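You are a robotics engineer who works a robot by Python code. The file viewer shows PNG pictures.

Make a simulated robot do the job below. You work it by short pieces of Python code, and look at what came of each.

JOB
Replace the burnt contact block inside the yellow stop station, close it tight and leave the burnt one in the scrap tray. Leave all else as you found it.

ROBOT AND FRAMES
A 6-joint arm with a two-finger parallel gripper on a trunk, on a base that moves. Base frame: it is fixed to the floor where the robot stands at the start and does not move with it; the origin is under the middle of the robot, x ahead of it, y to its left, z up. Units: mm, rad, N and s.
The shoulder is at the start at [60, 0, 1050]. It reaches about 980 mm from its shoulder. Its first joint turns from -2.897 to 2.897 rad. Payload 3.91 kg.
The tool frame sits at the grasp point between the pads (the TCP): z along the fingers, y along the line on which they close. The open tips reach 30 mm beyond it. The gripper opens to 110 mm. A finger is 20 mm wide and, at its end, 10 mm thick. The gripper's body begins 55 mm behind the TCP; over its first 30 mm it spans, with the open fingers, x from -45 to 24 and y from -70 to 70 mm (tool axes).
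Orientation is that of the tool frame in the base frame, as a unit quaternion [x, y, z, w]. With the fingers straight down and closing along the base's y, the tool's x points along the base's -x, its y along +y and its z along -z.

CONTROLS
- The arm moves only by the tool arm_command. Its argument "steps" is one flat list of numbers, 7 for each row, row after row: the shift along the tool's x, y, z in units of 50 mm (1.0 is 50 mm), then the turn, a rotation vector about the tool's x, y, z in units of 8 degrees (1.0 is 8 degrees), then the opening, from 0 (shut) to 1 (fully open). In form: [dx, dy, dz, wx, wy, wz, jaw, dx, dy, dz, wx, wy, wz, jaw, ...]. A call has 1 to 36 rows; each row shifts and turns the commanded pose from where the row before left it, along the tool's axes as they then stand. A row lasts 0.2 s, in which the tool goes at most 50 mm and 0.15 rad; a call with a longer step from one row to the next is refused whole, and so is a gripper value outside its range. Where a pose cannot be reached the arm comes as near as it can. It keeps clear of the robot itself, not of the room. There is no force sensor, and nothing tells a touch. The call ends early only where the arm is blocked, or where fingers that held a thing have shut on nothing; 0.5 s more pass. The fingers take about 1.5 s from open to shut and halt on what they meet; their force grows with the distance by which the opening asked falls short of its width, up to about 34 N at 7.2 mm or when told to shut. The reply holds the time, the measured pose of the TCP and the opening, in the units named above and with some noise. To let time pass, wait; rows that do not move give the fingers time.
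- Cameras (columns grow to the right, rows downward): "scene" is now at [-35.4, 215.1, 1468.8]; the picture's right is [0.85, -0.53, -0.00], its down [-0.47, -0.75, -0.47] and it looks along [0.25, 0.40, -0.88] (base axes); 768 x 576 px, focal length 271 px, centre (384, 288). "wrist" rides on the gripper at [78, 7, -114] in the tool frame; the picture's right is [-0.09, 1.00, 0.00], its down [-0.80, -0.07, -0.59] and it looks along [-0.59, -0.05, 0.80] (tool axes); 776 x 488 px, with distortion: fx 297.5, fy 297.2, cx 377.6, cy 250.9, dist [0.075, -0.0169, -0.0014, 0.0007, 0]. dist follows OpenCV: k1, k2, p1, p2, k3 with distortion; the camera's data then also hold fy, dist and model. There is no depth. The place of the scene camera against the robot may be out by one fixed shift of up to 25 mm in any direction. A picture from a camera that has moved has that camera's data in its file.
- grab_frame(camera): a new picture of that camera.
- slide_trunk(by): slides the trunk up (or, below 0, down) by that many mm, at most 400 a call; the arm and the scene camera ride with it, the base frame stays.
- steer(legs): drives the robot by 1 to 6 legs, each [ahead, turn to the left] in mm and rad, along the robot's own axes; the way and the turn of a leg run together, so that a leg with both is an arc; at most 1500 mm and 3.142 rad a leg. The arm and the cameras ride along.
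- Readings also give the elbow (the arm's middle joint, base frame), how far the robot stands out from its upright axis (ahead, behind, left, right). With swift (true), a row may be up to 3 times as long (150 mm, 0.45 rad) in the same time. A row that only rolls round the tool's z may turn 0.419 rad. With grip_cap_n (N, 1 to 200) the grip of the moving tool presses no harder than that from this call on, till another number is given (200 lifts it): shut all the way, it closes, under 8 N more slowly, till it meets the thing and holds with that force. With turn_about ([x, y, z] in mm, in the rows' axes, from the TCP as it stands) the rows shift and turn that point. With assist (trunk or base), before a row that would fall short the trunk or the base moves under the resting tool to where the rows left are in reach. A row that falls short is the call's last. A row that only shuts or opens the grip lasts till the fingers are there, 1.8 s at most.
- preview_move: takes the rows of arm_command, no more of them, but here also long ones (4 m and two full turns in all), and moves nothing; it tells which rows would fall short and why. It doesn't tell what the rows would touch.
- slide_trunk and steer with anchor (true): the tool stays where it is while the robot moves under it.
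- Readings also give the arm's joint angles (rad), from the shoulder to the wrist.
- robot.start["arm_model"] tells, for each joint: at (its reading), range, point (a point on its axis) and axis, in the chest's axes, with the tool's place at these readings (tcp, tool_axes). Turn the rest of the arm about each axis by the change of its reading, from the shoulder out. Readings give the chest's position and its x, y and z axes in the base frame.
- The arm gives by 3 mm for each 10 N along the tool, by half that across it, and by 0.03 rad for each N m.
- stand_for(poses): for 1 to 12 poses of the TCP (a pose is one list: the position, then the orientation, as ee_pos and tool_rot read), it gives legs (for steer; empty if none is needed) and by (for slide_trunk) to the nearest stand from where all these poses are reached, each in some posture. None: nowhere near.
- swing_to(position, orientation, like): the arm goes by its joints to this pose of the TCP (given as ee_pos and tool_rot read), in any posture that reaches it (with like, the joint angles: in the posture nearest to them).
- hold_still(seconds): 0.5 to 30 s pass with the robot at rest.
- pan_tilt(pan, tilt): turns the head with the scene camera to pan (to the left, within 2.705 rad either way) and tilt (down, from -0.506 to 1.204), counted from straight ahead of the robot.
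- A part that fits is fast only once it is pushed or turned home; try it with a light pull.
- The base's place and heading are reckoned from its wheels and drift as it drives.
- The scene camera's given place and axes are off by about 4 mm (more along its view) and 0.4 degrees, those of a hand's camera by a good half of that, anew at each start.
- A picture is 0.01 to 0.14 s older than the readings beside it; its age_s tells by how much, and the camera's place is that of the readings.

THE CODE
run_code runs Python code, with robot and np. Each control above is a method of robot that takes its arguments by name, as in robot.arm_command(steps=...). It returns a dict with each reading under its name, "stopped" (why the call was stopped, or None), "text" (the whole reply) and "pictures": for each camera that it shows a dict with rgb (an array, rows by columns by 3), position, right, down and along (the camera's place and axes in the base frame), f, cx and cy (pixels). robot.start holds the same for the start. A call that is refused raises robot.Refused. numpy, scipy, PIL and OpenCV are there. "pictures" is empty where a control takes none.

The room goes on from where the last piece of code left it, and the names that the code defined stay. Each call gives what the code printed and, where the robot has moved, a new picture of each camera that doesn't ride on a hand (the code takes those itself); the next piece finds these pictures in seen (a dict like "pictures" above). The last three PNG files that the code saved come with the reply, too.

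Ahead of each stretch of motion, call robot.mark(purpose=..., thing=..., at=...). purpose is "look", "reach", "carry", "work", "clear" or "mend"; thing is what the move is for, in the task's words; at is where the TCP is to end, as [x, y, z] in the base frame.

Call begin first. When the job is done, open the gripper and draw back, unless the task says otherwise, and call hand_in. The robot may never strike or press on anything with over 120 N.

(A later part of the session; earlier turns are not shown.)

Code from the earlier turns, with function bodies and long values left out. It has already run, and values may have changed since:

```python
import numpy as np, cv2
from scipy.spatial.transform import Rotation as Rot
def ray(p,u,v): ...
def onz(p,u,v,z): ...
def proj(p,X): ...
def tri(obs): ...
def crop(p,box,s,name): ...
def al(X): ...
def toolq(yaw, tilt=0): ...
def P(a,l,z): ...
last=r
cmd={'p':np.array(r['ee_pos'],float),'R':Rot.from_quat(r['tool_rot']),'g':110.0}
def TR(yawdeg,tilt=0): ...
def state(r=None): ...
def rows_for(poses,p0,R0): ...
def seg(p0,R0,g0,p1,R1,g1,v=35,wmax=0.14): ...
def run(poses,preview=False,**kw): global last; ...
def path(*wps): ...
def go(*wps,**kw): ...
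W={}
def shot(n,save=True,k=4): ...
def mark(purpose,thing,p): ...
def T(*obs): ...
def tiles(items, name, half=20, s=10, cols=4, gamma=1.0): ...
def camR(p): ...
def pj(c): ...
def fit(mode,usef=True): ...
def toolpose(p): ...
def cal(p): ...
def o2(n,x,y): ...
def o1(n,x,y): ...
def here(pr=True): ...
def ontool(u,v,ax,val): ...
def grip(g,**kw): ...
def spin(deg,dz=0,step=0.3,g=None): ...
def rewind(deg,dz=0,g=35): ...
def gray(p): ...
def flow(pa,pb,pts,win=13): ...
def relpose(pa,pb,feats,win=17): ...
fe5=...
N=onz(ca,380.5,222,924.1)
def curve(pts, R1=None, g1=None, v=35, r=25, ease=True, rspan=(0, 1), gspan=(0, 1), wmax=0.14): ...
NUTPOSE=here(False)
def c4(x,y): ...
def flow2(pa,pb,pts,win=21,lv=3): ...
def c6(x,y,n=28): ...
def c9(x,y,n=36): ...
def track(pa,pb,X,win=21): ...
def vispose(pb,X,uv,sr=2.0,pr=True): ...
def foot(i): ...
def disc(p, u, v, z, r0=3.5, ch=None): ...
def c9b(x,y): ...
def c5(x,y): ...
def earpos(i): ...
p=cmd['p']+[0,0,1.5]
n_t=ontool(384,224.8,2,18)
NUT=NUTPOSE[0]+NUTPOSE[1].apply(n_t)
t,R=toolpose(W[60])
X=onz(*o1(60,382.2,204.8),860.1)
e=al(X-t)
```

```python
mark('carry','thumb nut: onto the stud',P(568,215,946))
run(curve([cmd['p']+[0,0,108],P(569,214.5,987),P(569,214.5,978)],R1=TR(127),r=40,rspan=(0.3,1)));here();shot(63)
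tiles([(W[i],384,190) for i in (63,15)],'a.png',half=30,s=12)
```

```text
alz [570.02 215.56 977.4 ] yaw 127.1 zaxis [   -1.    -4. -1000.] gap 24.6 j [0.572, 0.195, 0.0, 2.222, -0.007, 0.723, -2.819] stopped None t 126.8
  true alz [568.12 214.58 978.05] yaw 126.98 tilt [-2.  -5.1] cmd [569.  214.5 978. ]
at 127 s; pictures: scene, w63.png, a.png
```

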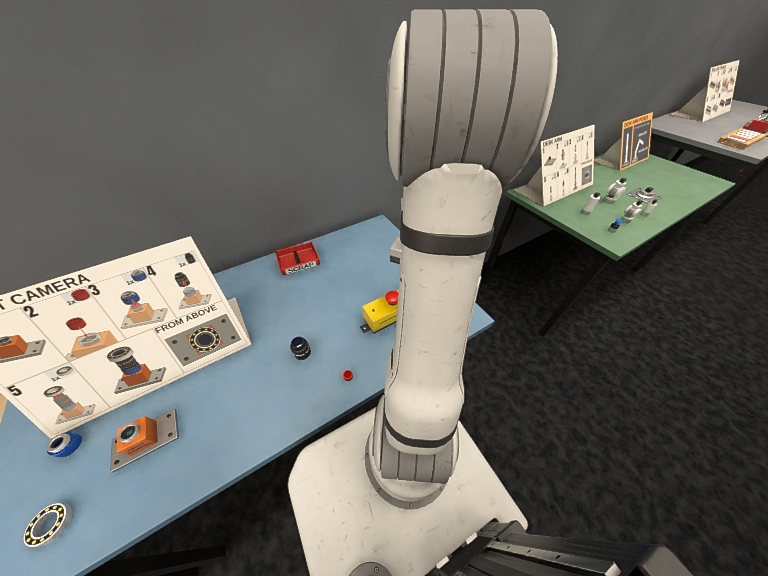

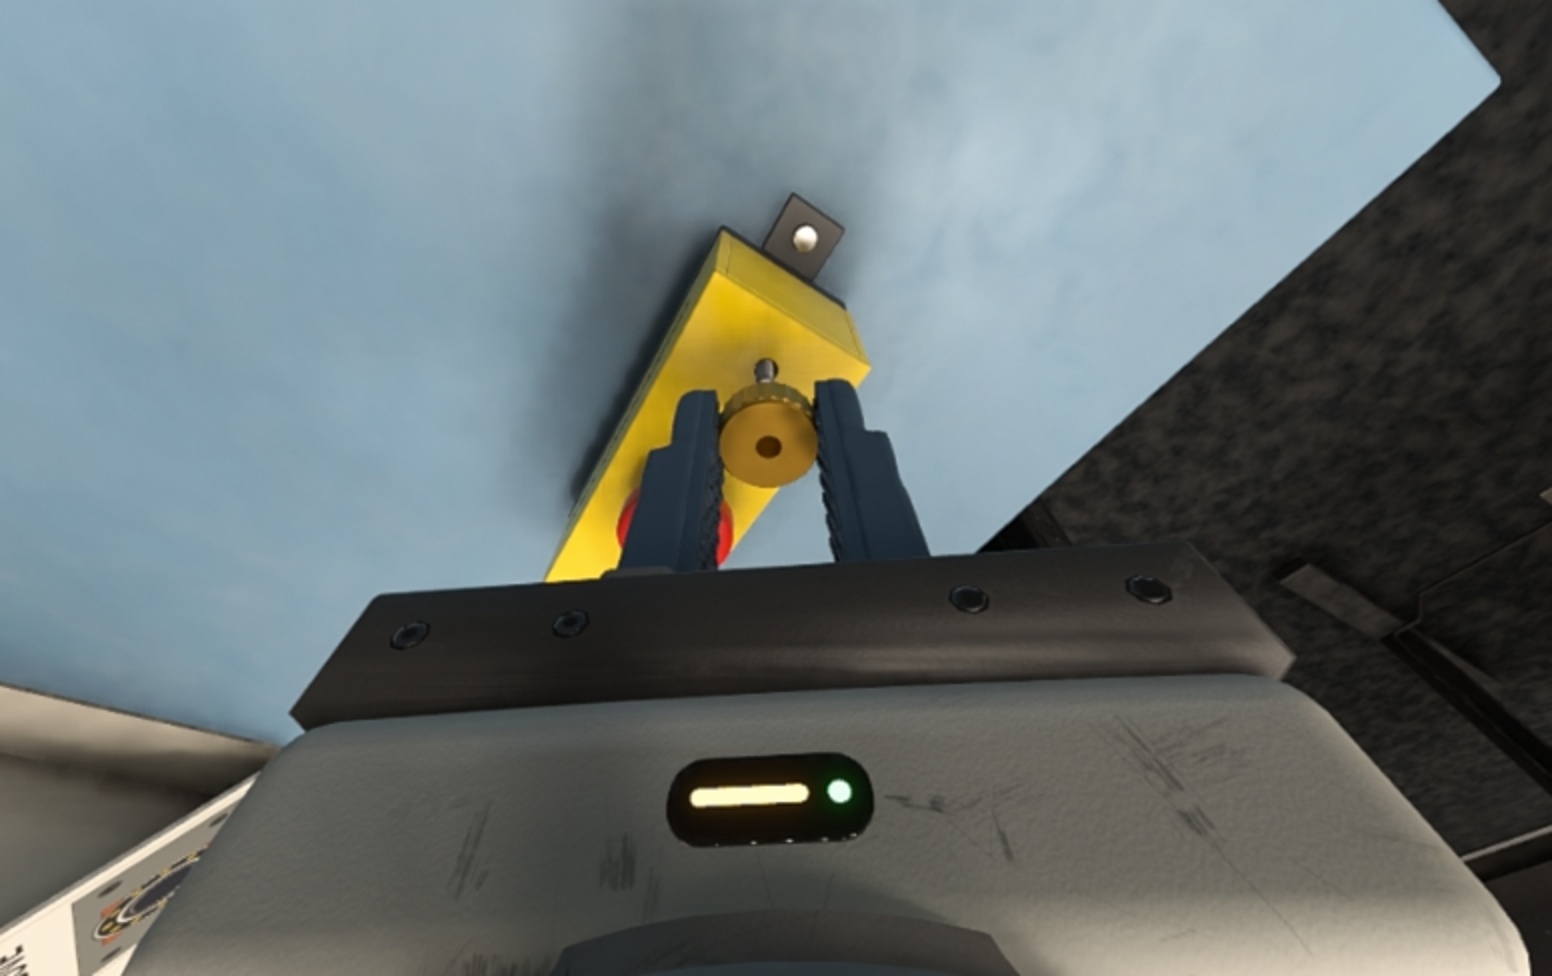

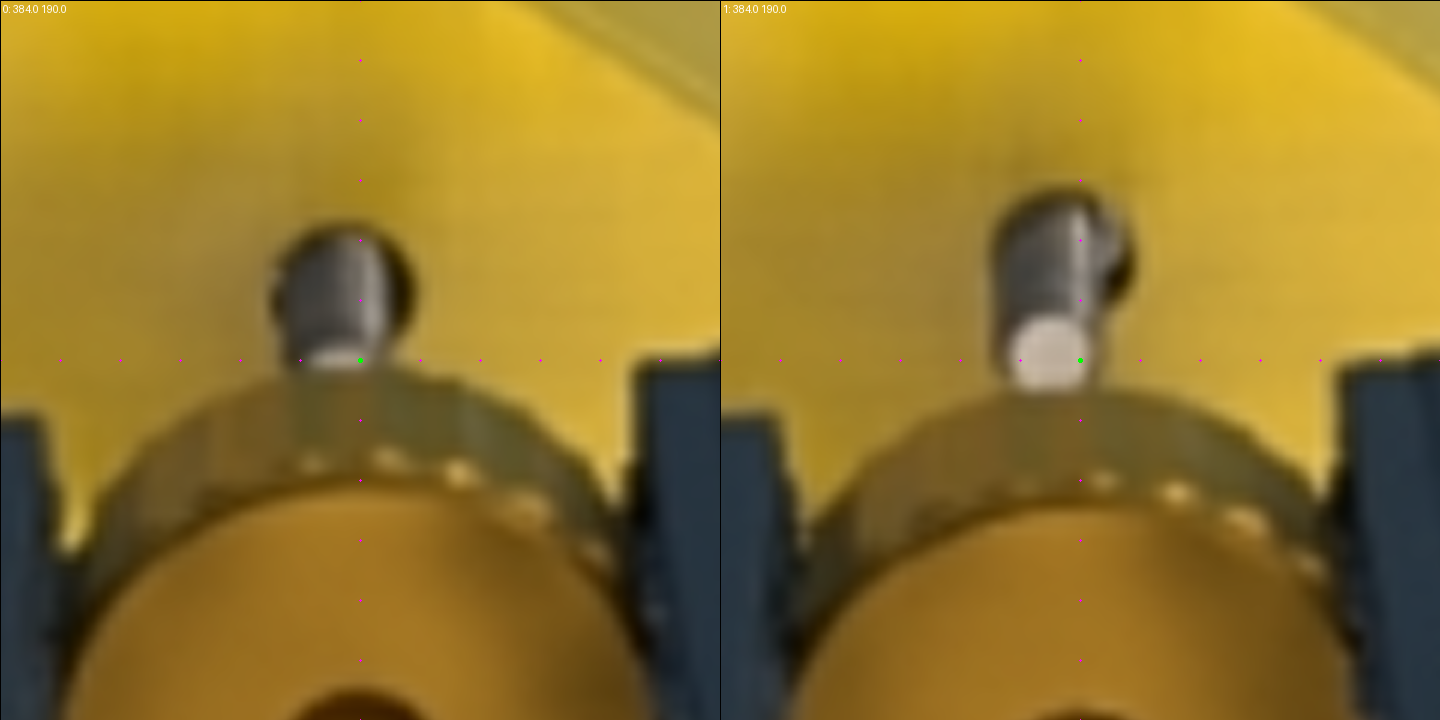

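```python
nt=ontool(383.9,223.0,2,18.7);print(nt)
ST=onz(*o1(63,382.3,192.3),919);t,R=toolpose(W[63]);print('stud',al(ST),'nut foot',al(t+R.apply([nt[0],nt[1],36])))
GX=np.array([onz(*o2(63,x,y),z) for x,y,z in [(805,238,849),(793,193,846),(844,230,846),(722,226,846),(871,369,906.9),(718,272,906.9),(846,305,850)]])
# check against the picture with the nut still on the stud (static features only)
k=[0,1,2]
t,R=vispose(W[14],GX[k],track(W[63],W[14],GX[k]),sr=1.5);print('nut on stud then',al(t+R.apply([n_t[0],n_t[1],35])))
t,R=vispose(W[15],GX[k],track(W[63],W[15],GX[k]),sr=1.5);print(al(t+R.apply(ontool(381.6,189.6,2,t[2]-919))))
def nutfoot(i):
    shot(i,False);t,R=vispose(W[i],GX,track(W[63],W[i],GX,15),sr=1.5);f=t+R.apply([nt[0],nt[1],36]);print('nut foot - stud tip',al(f-ST),'cmd',al(cmd['p']));return al(f-ST)
t,R=toolpose(W[63]);e=al(t+R.apply([nt[0],nt[1],36])-ST)
run(curve([cmd['p']+P(-e[0],-e[1],-(e[2]-3))],v=10));e=nutfoot(64)
```

```text
[-0.13  0.25 18.7 ]
stud [566.99 216.03 919.  ] nut foot [567.77 214.35 942.05]
  vis alz [566.76 215.86 949.57] yaw 128.14 tilt [-0.9 -5.1] cost 1.7
nut on stud then [566.06 216.16 914.57]
  vis alz [566.82 215.86 977.82] yaw 127.82 tilt [-3.2 -5.6] cost 1.1
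[567.01 215.89 919.  ]
alz [567.33 218.12 959.6 ] yaw 127.0 zaxis [   -1.    -4. -1000.] gap 24.6 j [0.572, 0.227, 0.0, 2.248, -0.007, 0.663, -2.815] stopped None t 127.9
  vis alz [565.52 216.49 958.35] yaw 126.96 tilt [-1.5 -6. ] cost 2.7
nut foot - stud tip [-1.8   0.2   3.35] cmd [568.22 216.17 957.95]
at 128 s; pictures: scene
```

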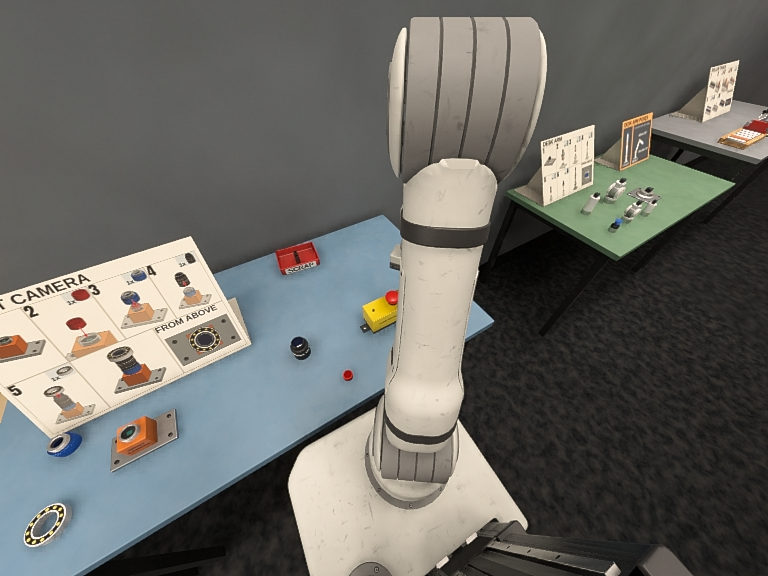

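```python
go(dict(p=cmd['p']+P(1.2,-0.2,-1.8),v=3));e=nutfoot(65)
if np.hypot(e[0]+0.4,e[1])<1.0:
    go(dict(p=cmd['p']+P(-(e[0]+0.4)*0.5,-e[1]*0.5,-e[2]-9.5),v=2.5));e=nutfoot(66)
    print(flow(W[63],W[66],[(384,223),(384,193)],21))
    tiles([(W[i],384,205) for i in (65,66)],'a.png',half=45,s=7)
```

```text
alz [569.07 217.07 956.4 ] yaw 127.0 zaxis [    1.    -6. -1000.] gap 24.6 j [0.572, 0.232, 0.0, 2.248, -0.007, 0.658, -2.815] stopped None t 128.5
  vis alz [565.83 216.16 954.83] yaw 126.91 tilt [-0.8 -3.4] cost 15.0
nut foot - stud tip [-1.46 -0.03 -0.17] cmd [569.42 215.97 956.15]
at 128 s; pictures: scene
```

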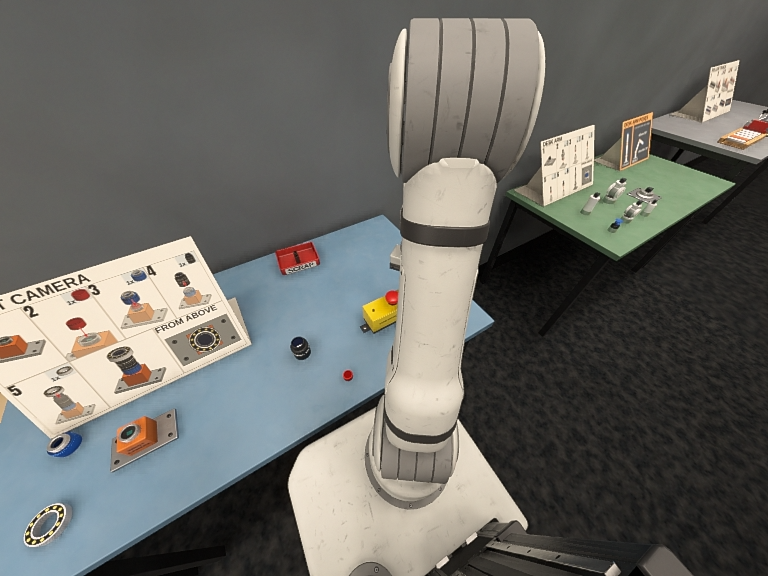

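```python
go(dict(p=cmd['p']+P(0.6,0,-1.5),v=2.5),dict(p=cmd['p']+P(0.4,0,-10),v=2.5));e=nutfoot(66)
print(flow(W[63],W[66],[(384,223),(384,240)],21))
tiles([(W[i],384,205) for i in (65,66)],'a.png',half=45,s=7)
```

```text
alz [569.53 216.26 947.8 ] yaw 127.0 zaxis [    0.   -10. -1000.] gap 24.5 j [0.569, 0.251, 0.0, 2.253, -0.014, 0.634, -2.808] stopped None t 129.6
  vis alz [566.62 215.62 945.92] yaw 126.95 tilt [ 2.9 -3.5] cost 276.5
nut foot - stud tip [-0.55 -0.58 -9.08] cmd [569.82 215.97 946.15]
[[-0.16 -0.74]
 [21.02  0.76]]
at 130 s; pictures: scene, a.png
```

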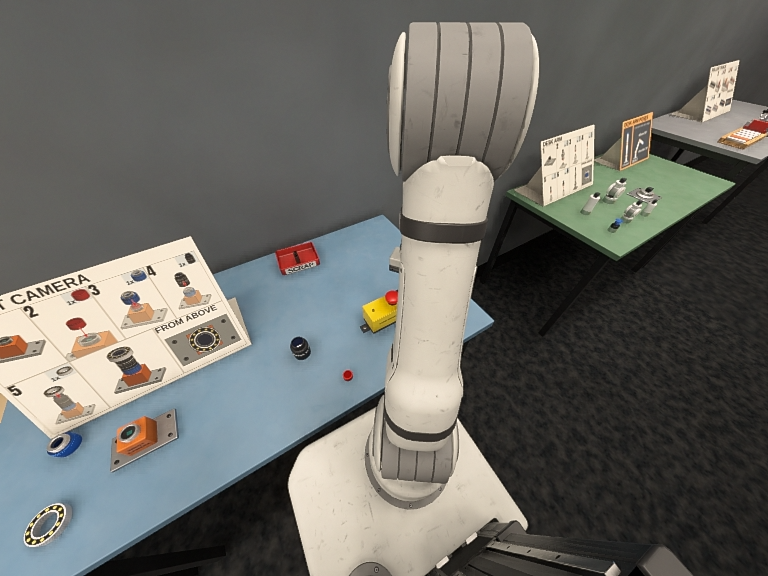

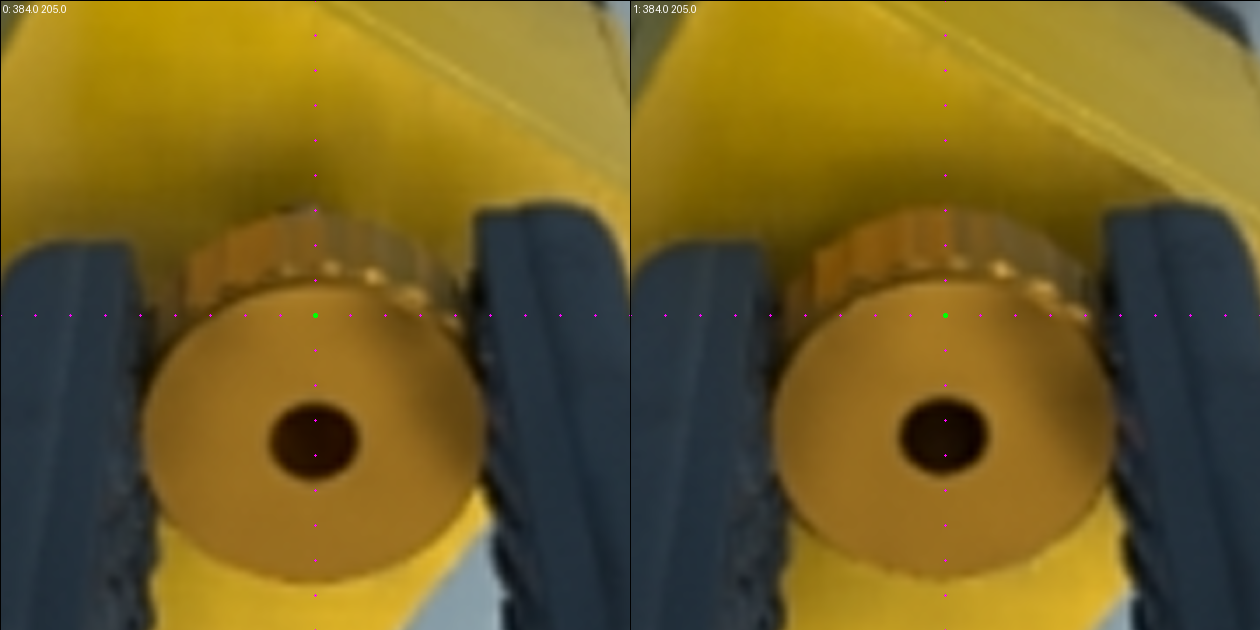

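```python
mark('work','thumb nut: screw it tight',P(568,215,942))
def nutz(i):
    q,s=relpose(W[5],W[i],fe5,win=21)
    uv=np.array([380.5,222])+flow(W[5],W[i],[(380.5,222)],21)[0]
    zs=np.arange(918,934,.1);e=[np.linalg.norm(proj(q,[N[0],N[1],z])[0]-uv) for z in zs];print(i,'nut z %.1f res %.2f cost %.0f'%(zs[np.argmin(e)],min(e),s.cost),uv);return zs[np.argmin(e)]
for i in (10,12,106,108): nutz(i)
def stroke(deg,push=2.2,step=0.35):
    p0=cmd['p']-[0,0,push];n=int(np.ceil(np.radians(deg)/step))
    return [(p0,cmd['R'],0)]+[(p0-[0,0,deg/360*t],cmd['R']*Rot.from_euler('z',np.radians(deg)*t),0) for t in np.linspace(0,1,n+1)[1:]]
run(stroke(323,step=0.3));here();shot(67,False)
run([(cmd['p']+[0,0,2.2],cmd['R'],0),(cmd['p']+[0,0,2.2],cmd['R'],35)]);here();shot(68,False);nutz(68)
tiles([(W[i],382,205) for i in (5,67,68)],'a.png',half=45,s=7,gamma=.7)
```

```text
10 nut z 925.2 res 0.22 cost 58 [384.29 221.86]
12 nut z 925.9 res 0.30 cost 12 [386.16 222.54]
106 nut z 926.3 res 0.15 cost 168 [381.82 225.66]
108 nut z 927.2 res 0.33 cost 76 [384.22 222.76]
alz [570.68 216.81 946.9 ] yaw -196.0 zaxis [    1.    -4. -1000.] gap 23.2 j [0.571, 0.257, 0.0, 2.25, -0.007, 0.63, 2.824] stopped None t 134.1
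  true alz [568.59 213.52 945.59] yaw -196.03 tilt [-2.2 -6.4] cmd [569.82 215.97 943.05]
alz [568.22 218.54 946.9 ] yaw -196.1 zaxis [    1.    -4. -1000.] gap 35.0 j [0.569, 0.253, 0.0, 2.257, -0.007, 0.628, 2.827] stopped None t 134.9
  true alz [568.65 217.46 944.03] yaw -196.19 tilt [-0.3 -6.9] cmd [569.82 215.97 945.25]
68 nut z 927.2 res 0.44 cost 29 [387.78 222.05]
at 135 s; pictures: scene, a.png
```

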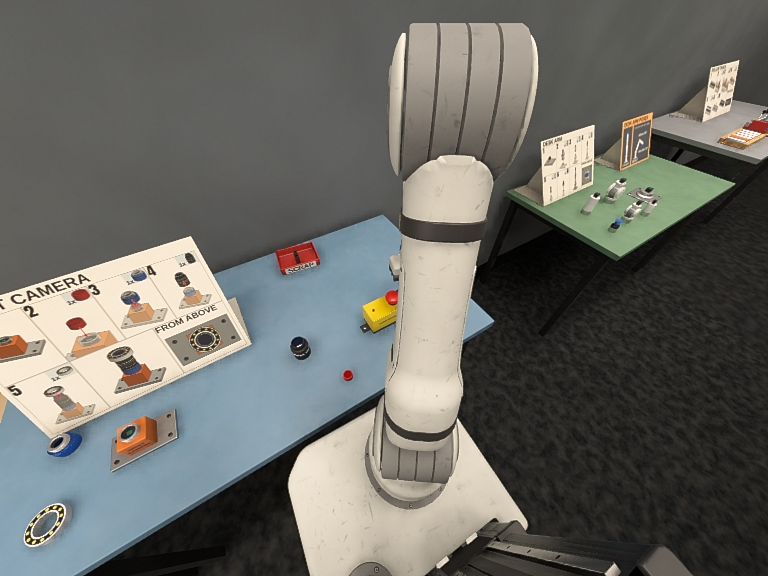

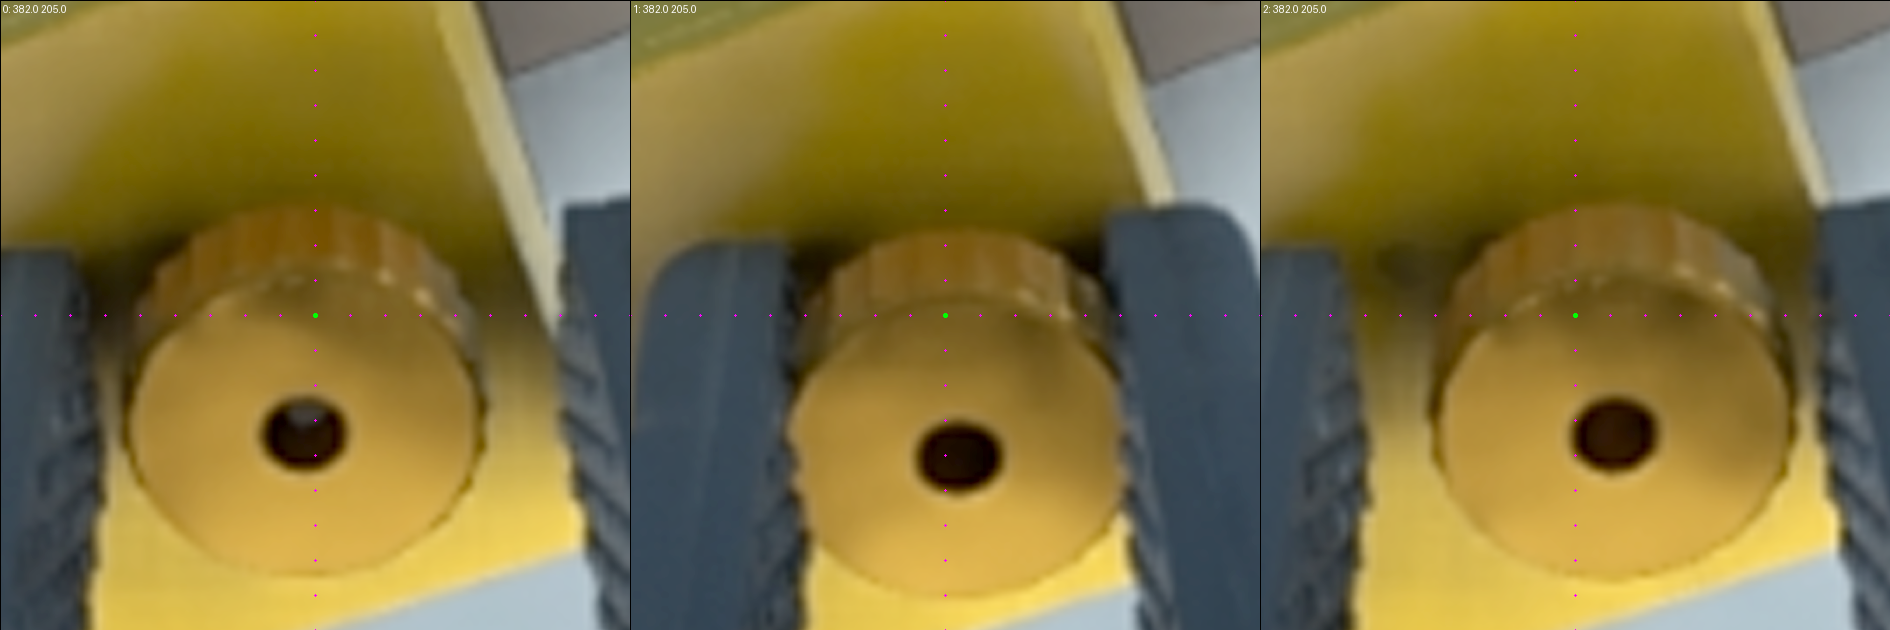

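```python
def back(deg,dp=(0,0,0)):
    n=int(np.ceil(np.radians(deg)/0.41));p=cmd['p']+P(*dp)
    ps=[(p,cmd['R']*Rot.from_euler('z',-np.radians(deg)*t),cmd['g']) for t in np.linspace(0,1,n+1)[1:]]
    return ps+[(p,ps[-1][1],0)]
def cycle(i,dp=(0,0,0),deg=323,step=0.41):
    run(back(deg,dp));here();shot(i,False,k=2)
    if last['stopped']: return
    run(stroke(deg,push=1.5,step=step));here();shot(i+1,False,k=2)
    if last['stopped']: return
    run([(cmd['p']+[0,0,1.5],cmd['R'],0),(cmd['p']+[0,0,1.5],cmd['R'],35)]);shot(i+2,False);return nutz(i+2)
z=cycle(70,dp=(-0.6,-1.2,0))
if z is not None and z<926.8: z=cycle(73)
tiles([(W[i],382,205) for i in (5,72,75) if i in W],'a.png',half=45,s=7,gamma=.7)
```

```text
alz [568.75 218.24 945.2 ] yaw 127.1 zaxis [   -2.    -3. -1000.] gap 24.3 j [0.571, 0.257, 0.0, 2.251, -0.007, 0.634, -2.815] stopped None t 138.8
  true alz [566.52 216.87 945.48] yaw 127.06 tilt [-5.5 -3.8] cmd [569.22 214.77 945.25]
alz [568.54 216.19 943.9 ] yaw -195.7 zaxis [   -2.     1. -1000.] gap 23.4 j [0.574, 0.262, 0.0, 2.25, -0.002, 0.634, 2.812] stopped None t 142.3
  true alz [568.38 214.93 943.37] yaw -195.69 tilt [-2.5 -0.4] cmd [569.22 214.77 942.85]
alz [567.97 216.08 943.5 ] yaw -195.9 zaxis [   -2.     1. -1000.] gap 35.2 j [0.574, 0.262, 0.0, 2.253, 0.0, 0.63, 2.812] stopped None t 143.0
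72 nut z 926.8 res 0.04 cost 81 [384.53 222.93]
at 143 s; pictures: scene, a.png
```

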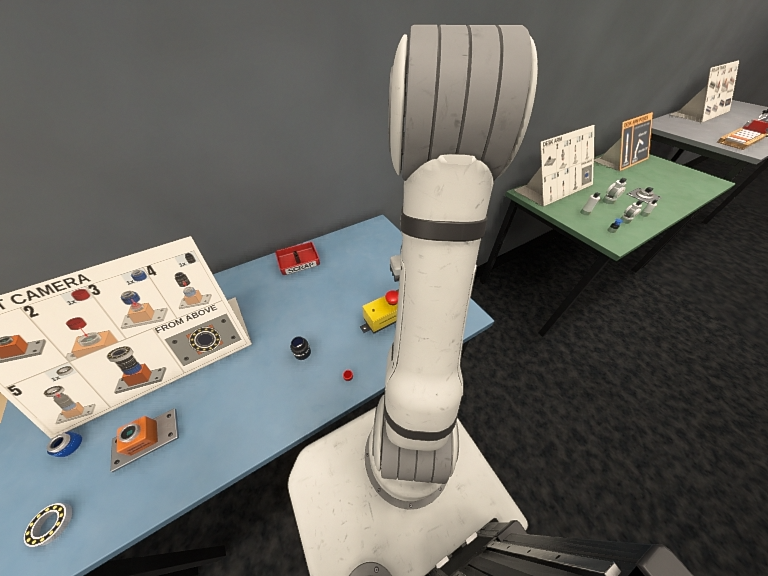

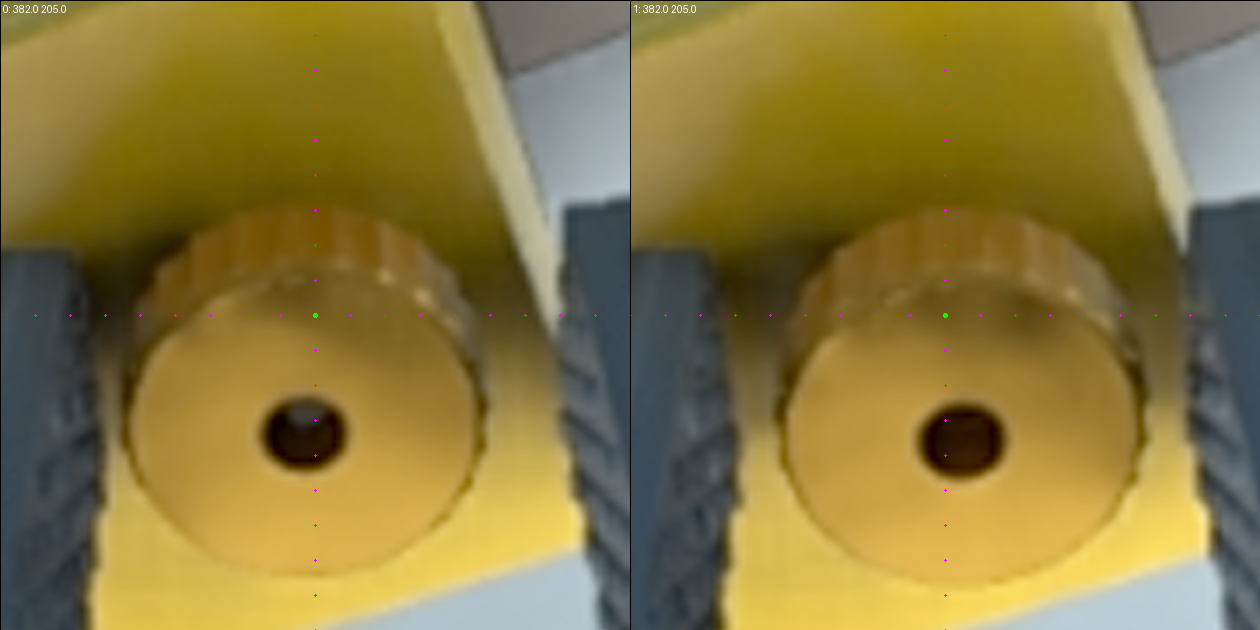

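```python
z=cycle(73)
if z is not None and z<926.2: z=cycle(76)
tiles([(W[i],382,215) for i in (5,6,74,75,77,78) if i in W],'a.png',half=35,s=8,gamma=.7,cols=3)
```

```text
alz [568.24 218.   943.6 ] yaw 127.2 zaxis [   -2.    -3. -1000.] gap 24.3 j [0.571, 0.258, 0.0, 2.253, -0.007, 0.628, -2.819] stopped None t 146.9
  true alz [566.58 216.3  945.  ] yaw 127.27 tilt [-2.7 -4.7] cmd [569.22 214.77 944.35]
alz [569.35 216.65 944.1 ] yaw -195.2 zaxis [   -3.    -3. -1000.] gap 23.1 j [0.572, 0.262, 0.0, 2.251, -0.007, 0.63, 2.808] stopped None t 150.3
  true alz [566.75 214.88 942.98] yaw -195.37 tilt [-3.7 -3.3] cmd [569.22 214.77 941.96]
alz [568.85 217.04 943.7 ] yaw -195.9 zaxis [   -3.    -1. -1000.] gap 34.8 j [0.574, 0.26, 0.0, 2.253, -0.003, 0.63, 2.815] stopped None t 151.0
75 nut z 925.6 res 0.25 cost 15 [384.22 221.42]
clock: 154.2
ee_pos: [462.0, 397.3, 943.7]
tool_rot: [0.816, -0.578, -0.001, 0.0]
finger_gap: 35.4
joint angles: [0.574, 0.26, 0.0, 2.255, -0.002, 0.628, -2.169]
elbow: [222.5, 459.9, 1425.0]
joints allow a turn about the tool's z of: [5.061, -0.698]
trunk travel left (down, up): [-475.0, 135.0]
robot x, y, heading: [29.8, 473.8, 0.313]
stands out: [445.0, 260.0, 263.0, 313.0]
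chest position: [30.0, 479.3, 1048.9]
chest axes: [[0.9516, 0.3074, -0.0001], [-0.3074, 0.9516, 0.0], [0.0, 0.0001, 1.0]]
head pan, tilt: [-0.501, 0.85]
stopped in row 14: the arm was blocked; the commanded pose is now the measured one
  true alz [567.07 216.44 944.16] yaw 89.60 tilt [-0.5  0.8] cmd [569.27 217.32 943.7 ]
at 154 s; pictures: scene, a.png
```

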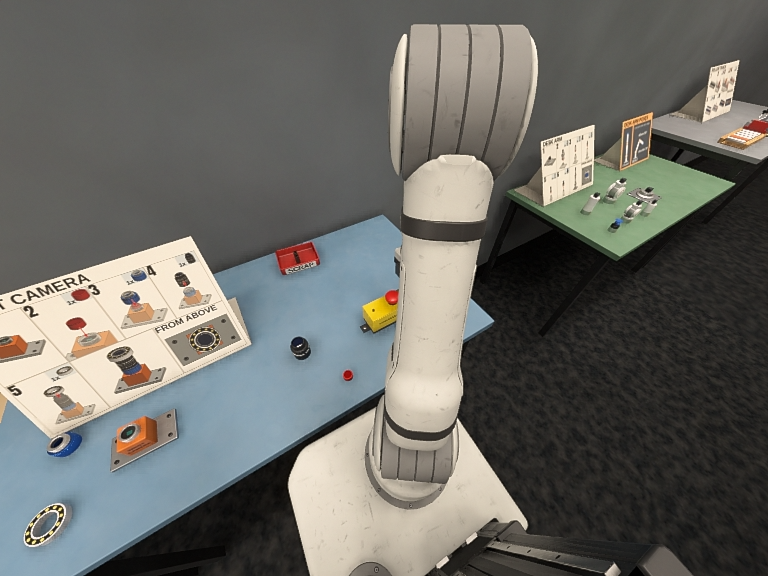

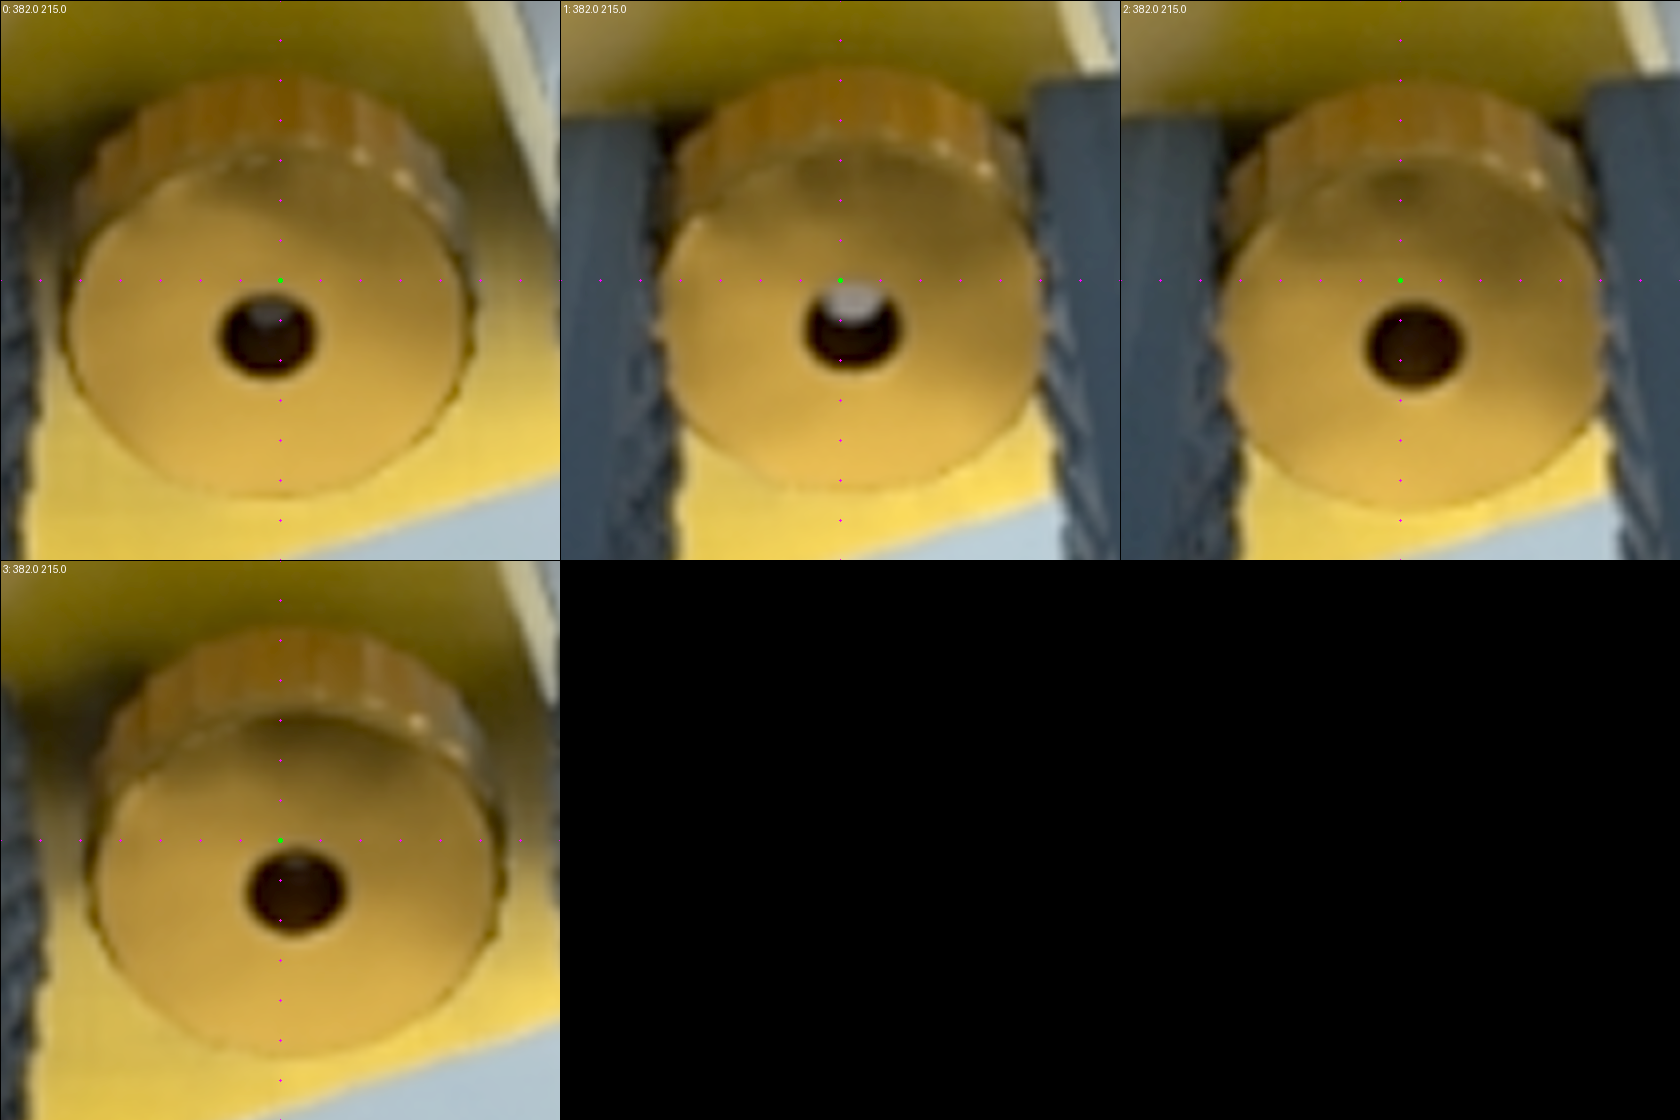

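```python
shot(79);print(cmd['g'])
crop(robot.grab_frame(camera='scene')['pictures']['scene'],(330,200,530,380),6,'b.png')
```

```text
0
at 154 s; pictures: w79.png, b.png
```

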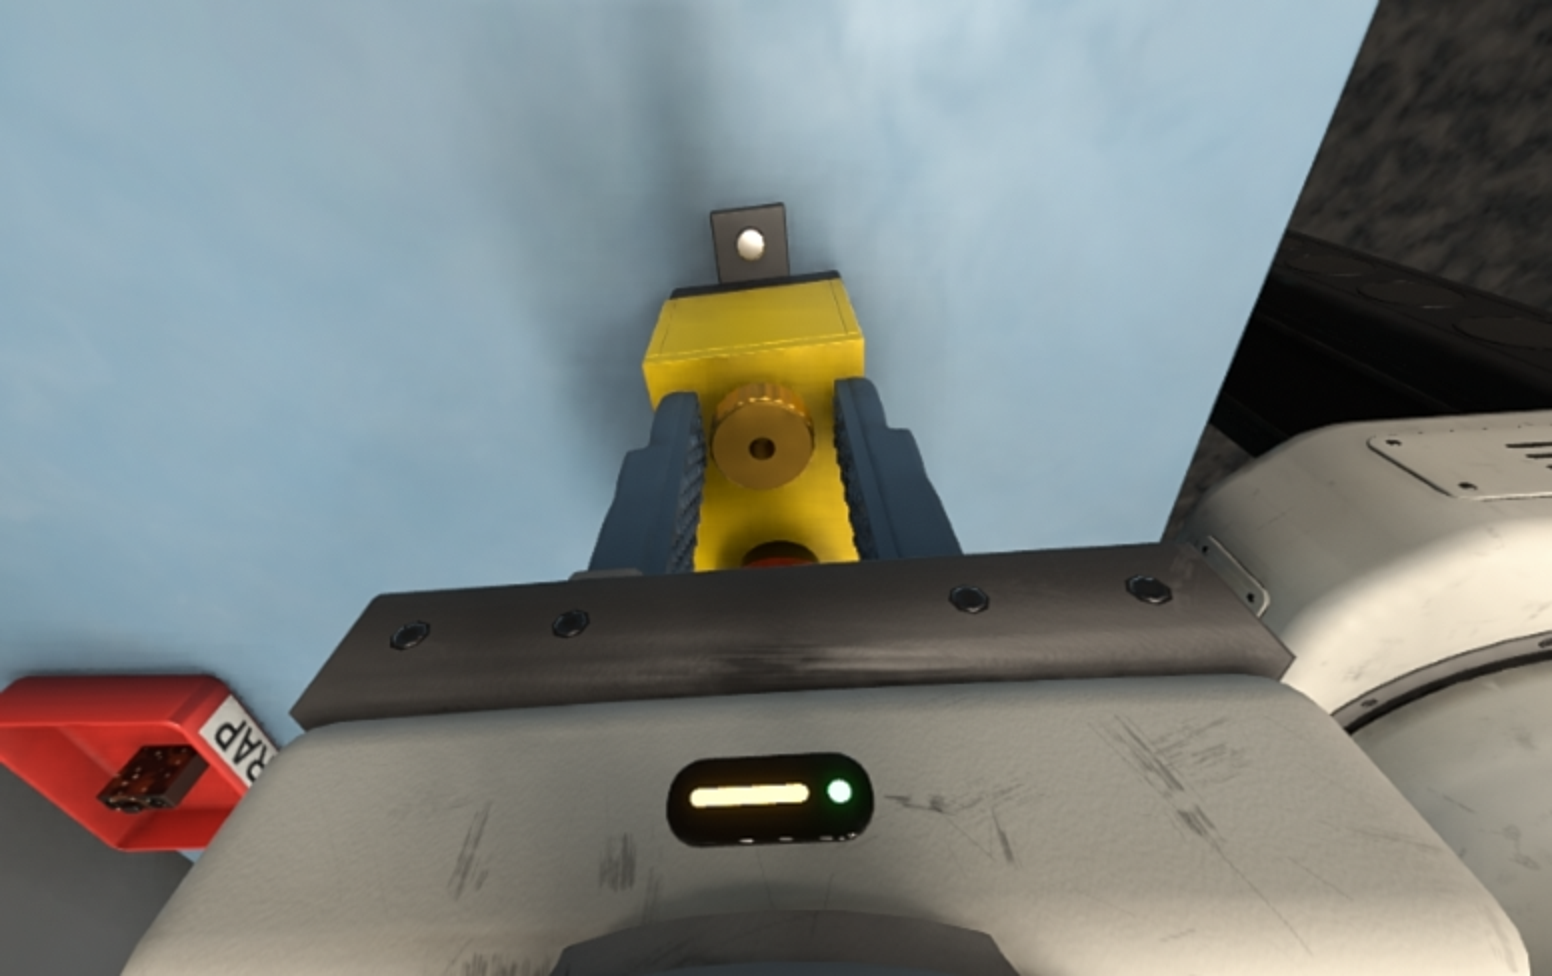

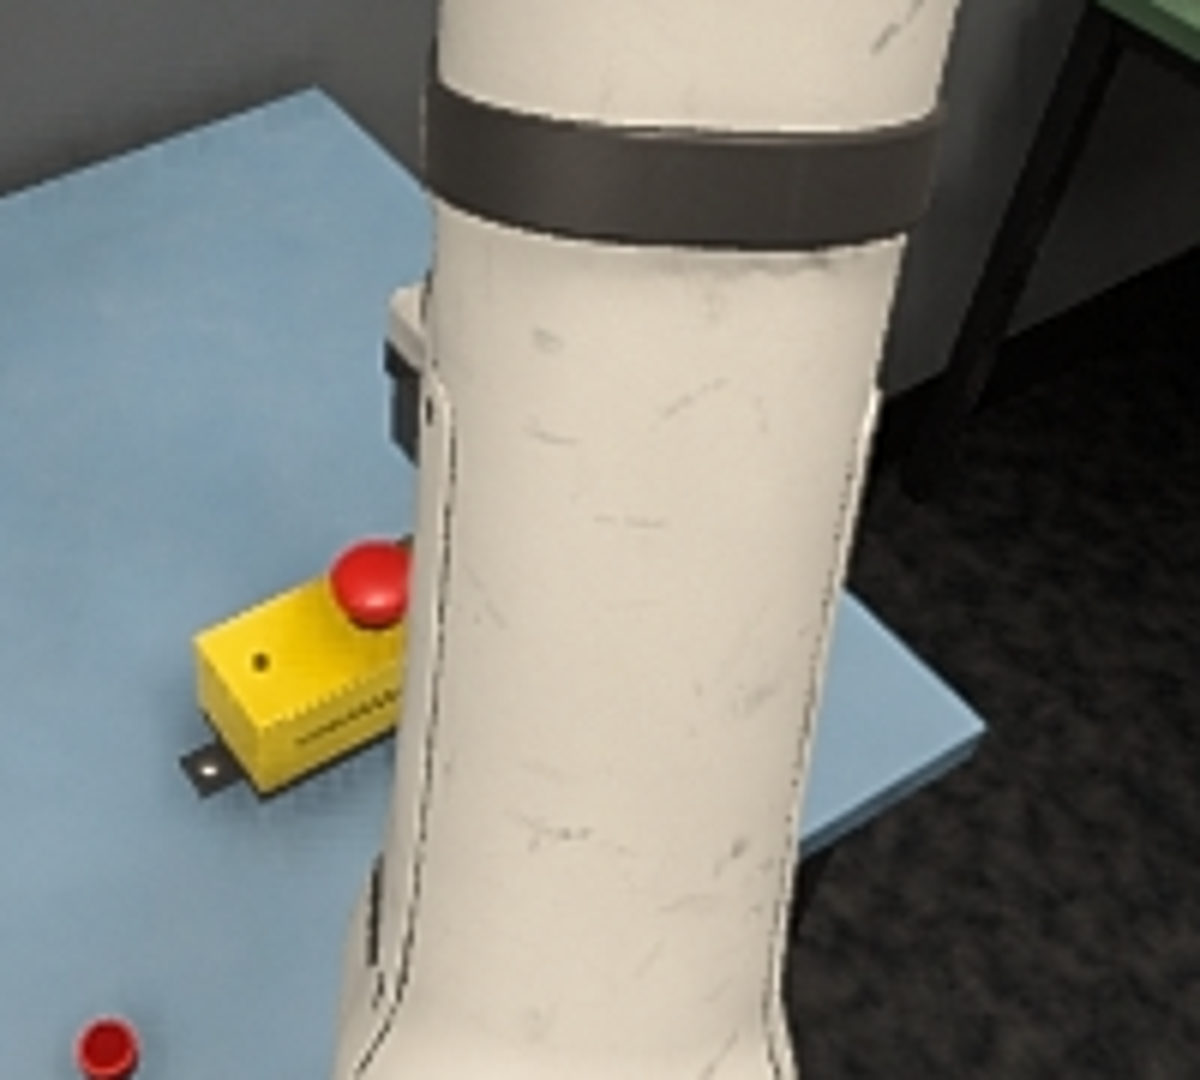

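```python
cmd['p']=P(568.7,215.7,942.2);cmd['g']=35
mark('work','thumb nut: screw it tight',P(568,215,941))
p=P(569.3,214.9,942.8)
run([(p,TR(89.6),32),(p,TR(89.6),0)]);here();shot(80,False)
run(stroke(285,push=1.5,step=0.3));here();shot(81,False)
if not last['stopped']:
    run([(cmd['p']+[0,0,1.5],cmd['R'],0),(cmd['p']+[0,0,1.5],cmd['R'],35)]);shot(82,False);nutz(82)
tiles([(W[i],382,215) for i in (5,6,80,82,81) if i in W],'a.png',half=35,s=8,gamma=.7,cols=3)
```

```text
alz [569.27 217.32 945.4 ] yaw 89.4 zaxis [   -2.    -1. -1000.] gap 24.6 j [0.572, 0.26, 0.0, 2.25, -0.002, 0.632, -2.168] stopped None t 154.9
  true alz [568.3  214.91 943.77] yaw 89.56 tilt [-3.  -1.5] cmd [569.3 214.9 942.8]
alz [570.04 216.51 945.8 ] yaw -195.7 zaxis [    0.     0. -1000.] gap 24.5 j [0.572, 0.262, 0.0, 2.25, -0.002, 0.63, 2.808] stopped None t 159.0
  true alz [567.55 215.12 942.47] yaw -195.67 tilt [-1.7 -2.3] cmd [569.3  214.9  940.51]
alz [570.86 216.42 944.3 ] yaw -195.7 zaxis [    0.     0. -1000.] gap 34.6 j [0.574, 0.262, 0.0, 2.246, -0.002, 0.634, 2.808] stopped None t 159.8
82 nut z 924.8 res 0.26 cost 33 [383.62 224.22]
at 160 s; pictures: scene, a.png
```

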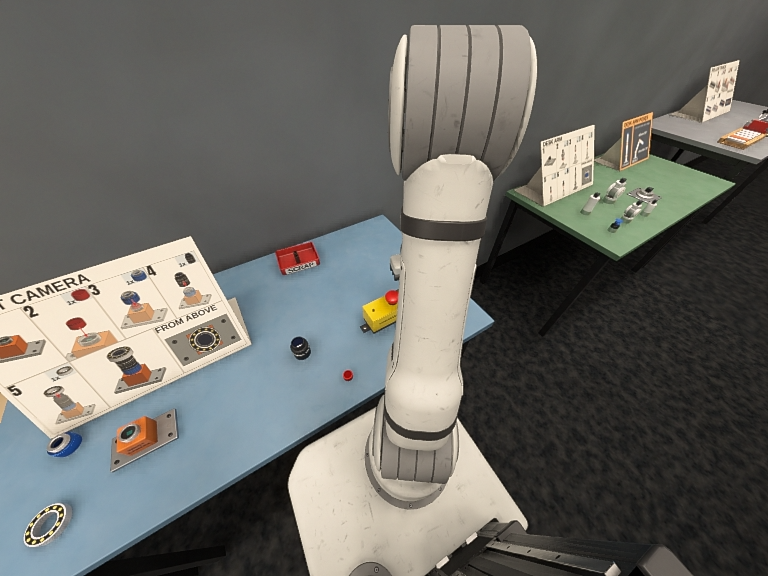

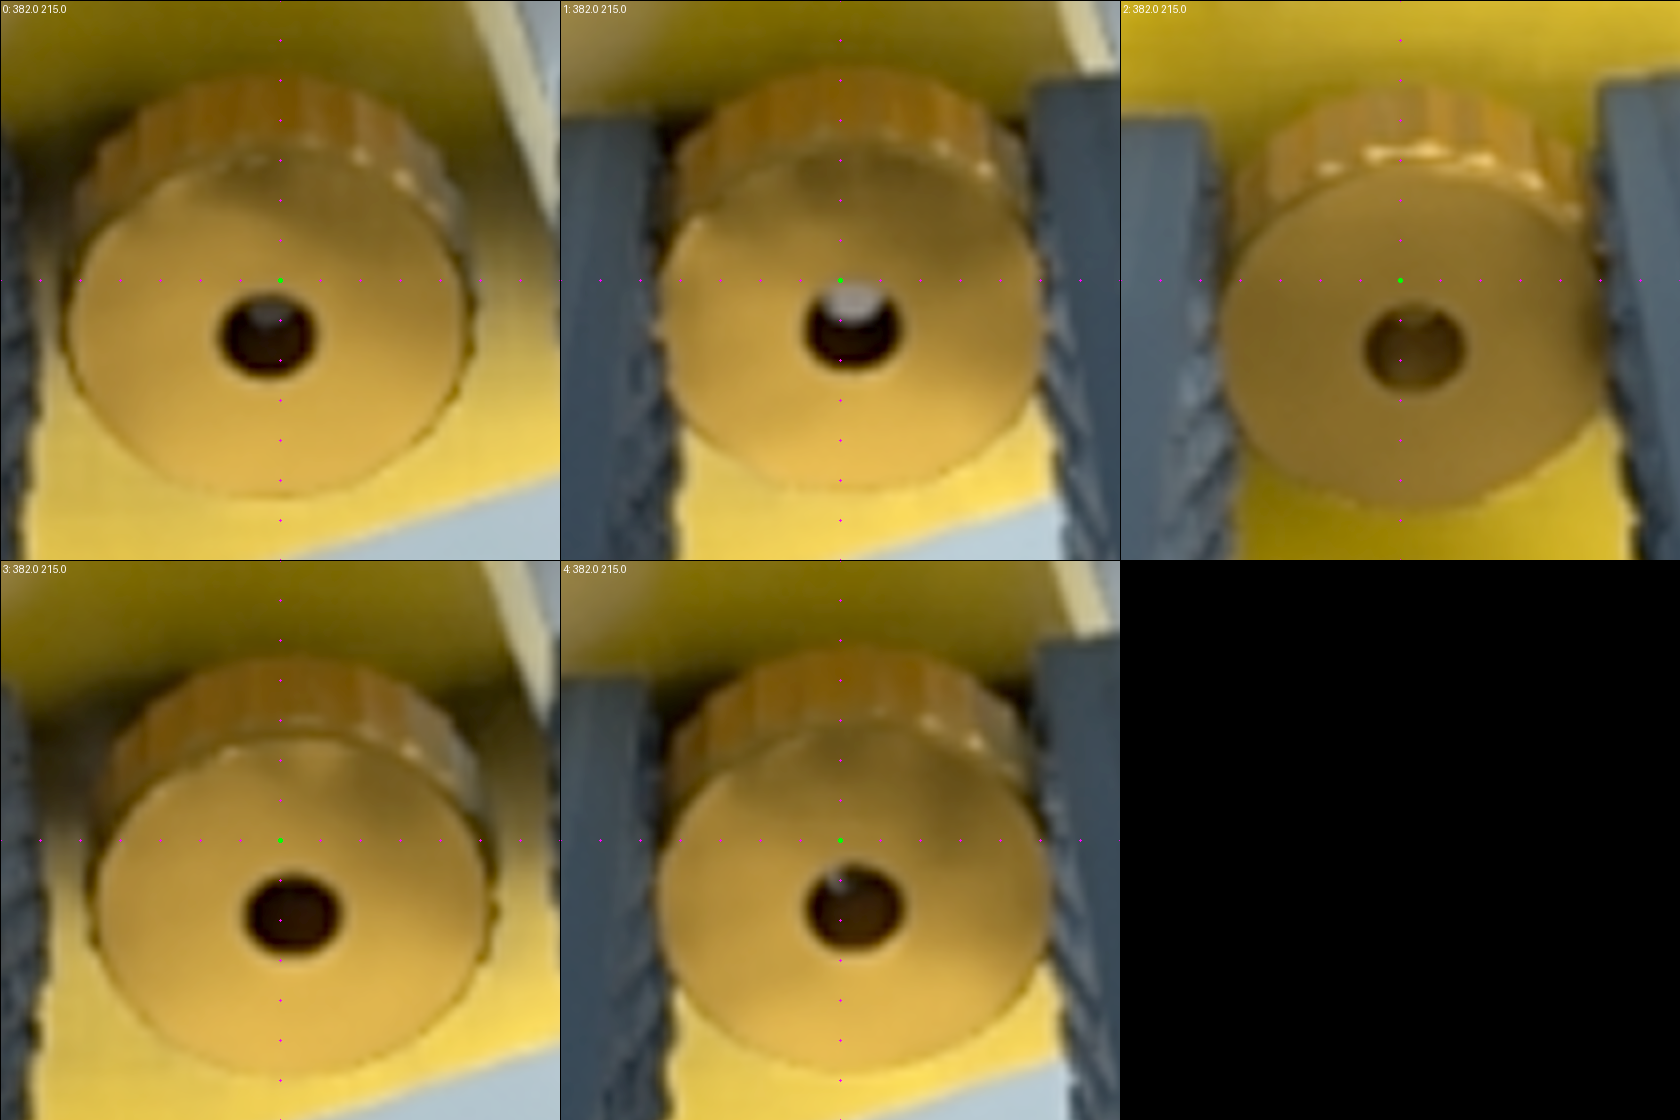

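```python
def back(deg,dp=(0,0,0),step=0.3):
    n=int(np.ceil(np.radians(deg)/step));p=cmd['p']+P(*dp)
    ps=[(p,cmd['R']*Rot.from_euler('z',-np.radians(deg)*t),cmd['g']) for t in np.linspace(0,1,n+1)[1:]]
    return ps+[(p,ps[-1][1],0)]
def lag():
    t,R=here(False);return np.degrees((R.inv()*cmd['R']).as_rotvec()[2]),np.degrees((Rot.from_quat(last['tool_rot']).inv()*cmd['R']).as_rotvec()[2])
run(back(322,dp=(-0.4,0,0)));here();shot(83,False);print(lag())
ids=[83];tot=0
for k,deg in enumerate([120,45,45,37,37,37]):
    if last['stopped']: break
    ps=stroke(deg,push=1.2 if k==0 else 0,step=0.27 if k==0 else 0.2)
    run(ps if k==0 else ps[1:]);tot+=deg;shot(84+k,False);ids.append(84+k);lg=lag();print(tot,'lag',lg)
    if min(lg)>1.1: break
tiles([(W[i],384,215) for i in ids],'a.png',half=30,s=8,gamma=.7,cols=4)
```

```text
alz [569.29 217.09 944.9 ] yaw 126.7 zaxis [   -7.    -2. -1000.] gap 24.7 j [0.572, 0.262, 0.0, 2.25, -0.007, 0.634, -2.812] stopped None t 164.7
  true alz [566.76 215.14 942.38] yaw 126.69 tilt [-4.7 -1.7] cmd [568.9  214.9  942.01]
(np.float64(0.08657874226386184), np.float64(0.13567895688631484))
alz [570.66 216.17 945.1 ] yaw 6.8 zaxis [   -0.    -2. -1000.] gap 24.7 j [0.572, 0.262, 0.0, 2.248, -0.003, 0.63, -0.723] stopped None t 166.9
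120 lag (np.float64(0.21777305016328996), np.float64(0.1991685842923196))
alz [570.4  215.74 945.  ] yaw -38.1 zaxis [    4.    -5. -1000.] gap 24.7 j [0.574, 0.26, 0.0, 2.251, -0.003, 0.623, 0.059] stopped None t 168.1
165 lag (np.float64(0.20385948089146072), np.float64(0.2972069734452938))
alz [570.17 216.57 944.1 ] yaw -83.0 zaxis [    1.    -4. -1000.] gap 24.7 j [0.576, 0.262, 0.0, 2.251, -0.002, 0.625, 0.843] stopped None t 169.3
210 lag (np.float64(0.3805218001544662), np.float64(0.41501618276424035))
alz [569.66 216.33 944.  ] yaw -120.1 zaxis [   -1.    -4. -1000.] gap 24.4 j [0.574, 0.264, 0.0, 2.25, -0.007, 0.627, 1.496] stopped None t 170.5
247 lag (np.float64(0.24209372912083413), np.float64(0.2991423543000345))
alz [568.88 215.65 943.9 ] yaw -156.7 zaxis [    2.     2. -1000.] gap 24.1 j [0.578, 0.26, 0.0, 2.253, 0.003, 0.625, 2.122] stopped None t 171.7
284 lag (np.float64(0.6406192388884516), np.float64(0.6707293005073472))
alz [568.45 217.71 944.3 ] yaw -194.3 zaxis [    2.     1. -1000.] gap 23.2 j [0.576, 0.262, 0.0, 2.253, 0.002, 0.628, 2.78] stopped None t 172.9
321 lag (np.float64(-0.035203300365923236), np.float64(0.1016695240034479))
at 173 s; pictures: scene, a.png
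```

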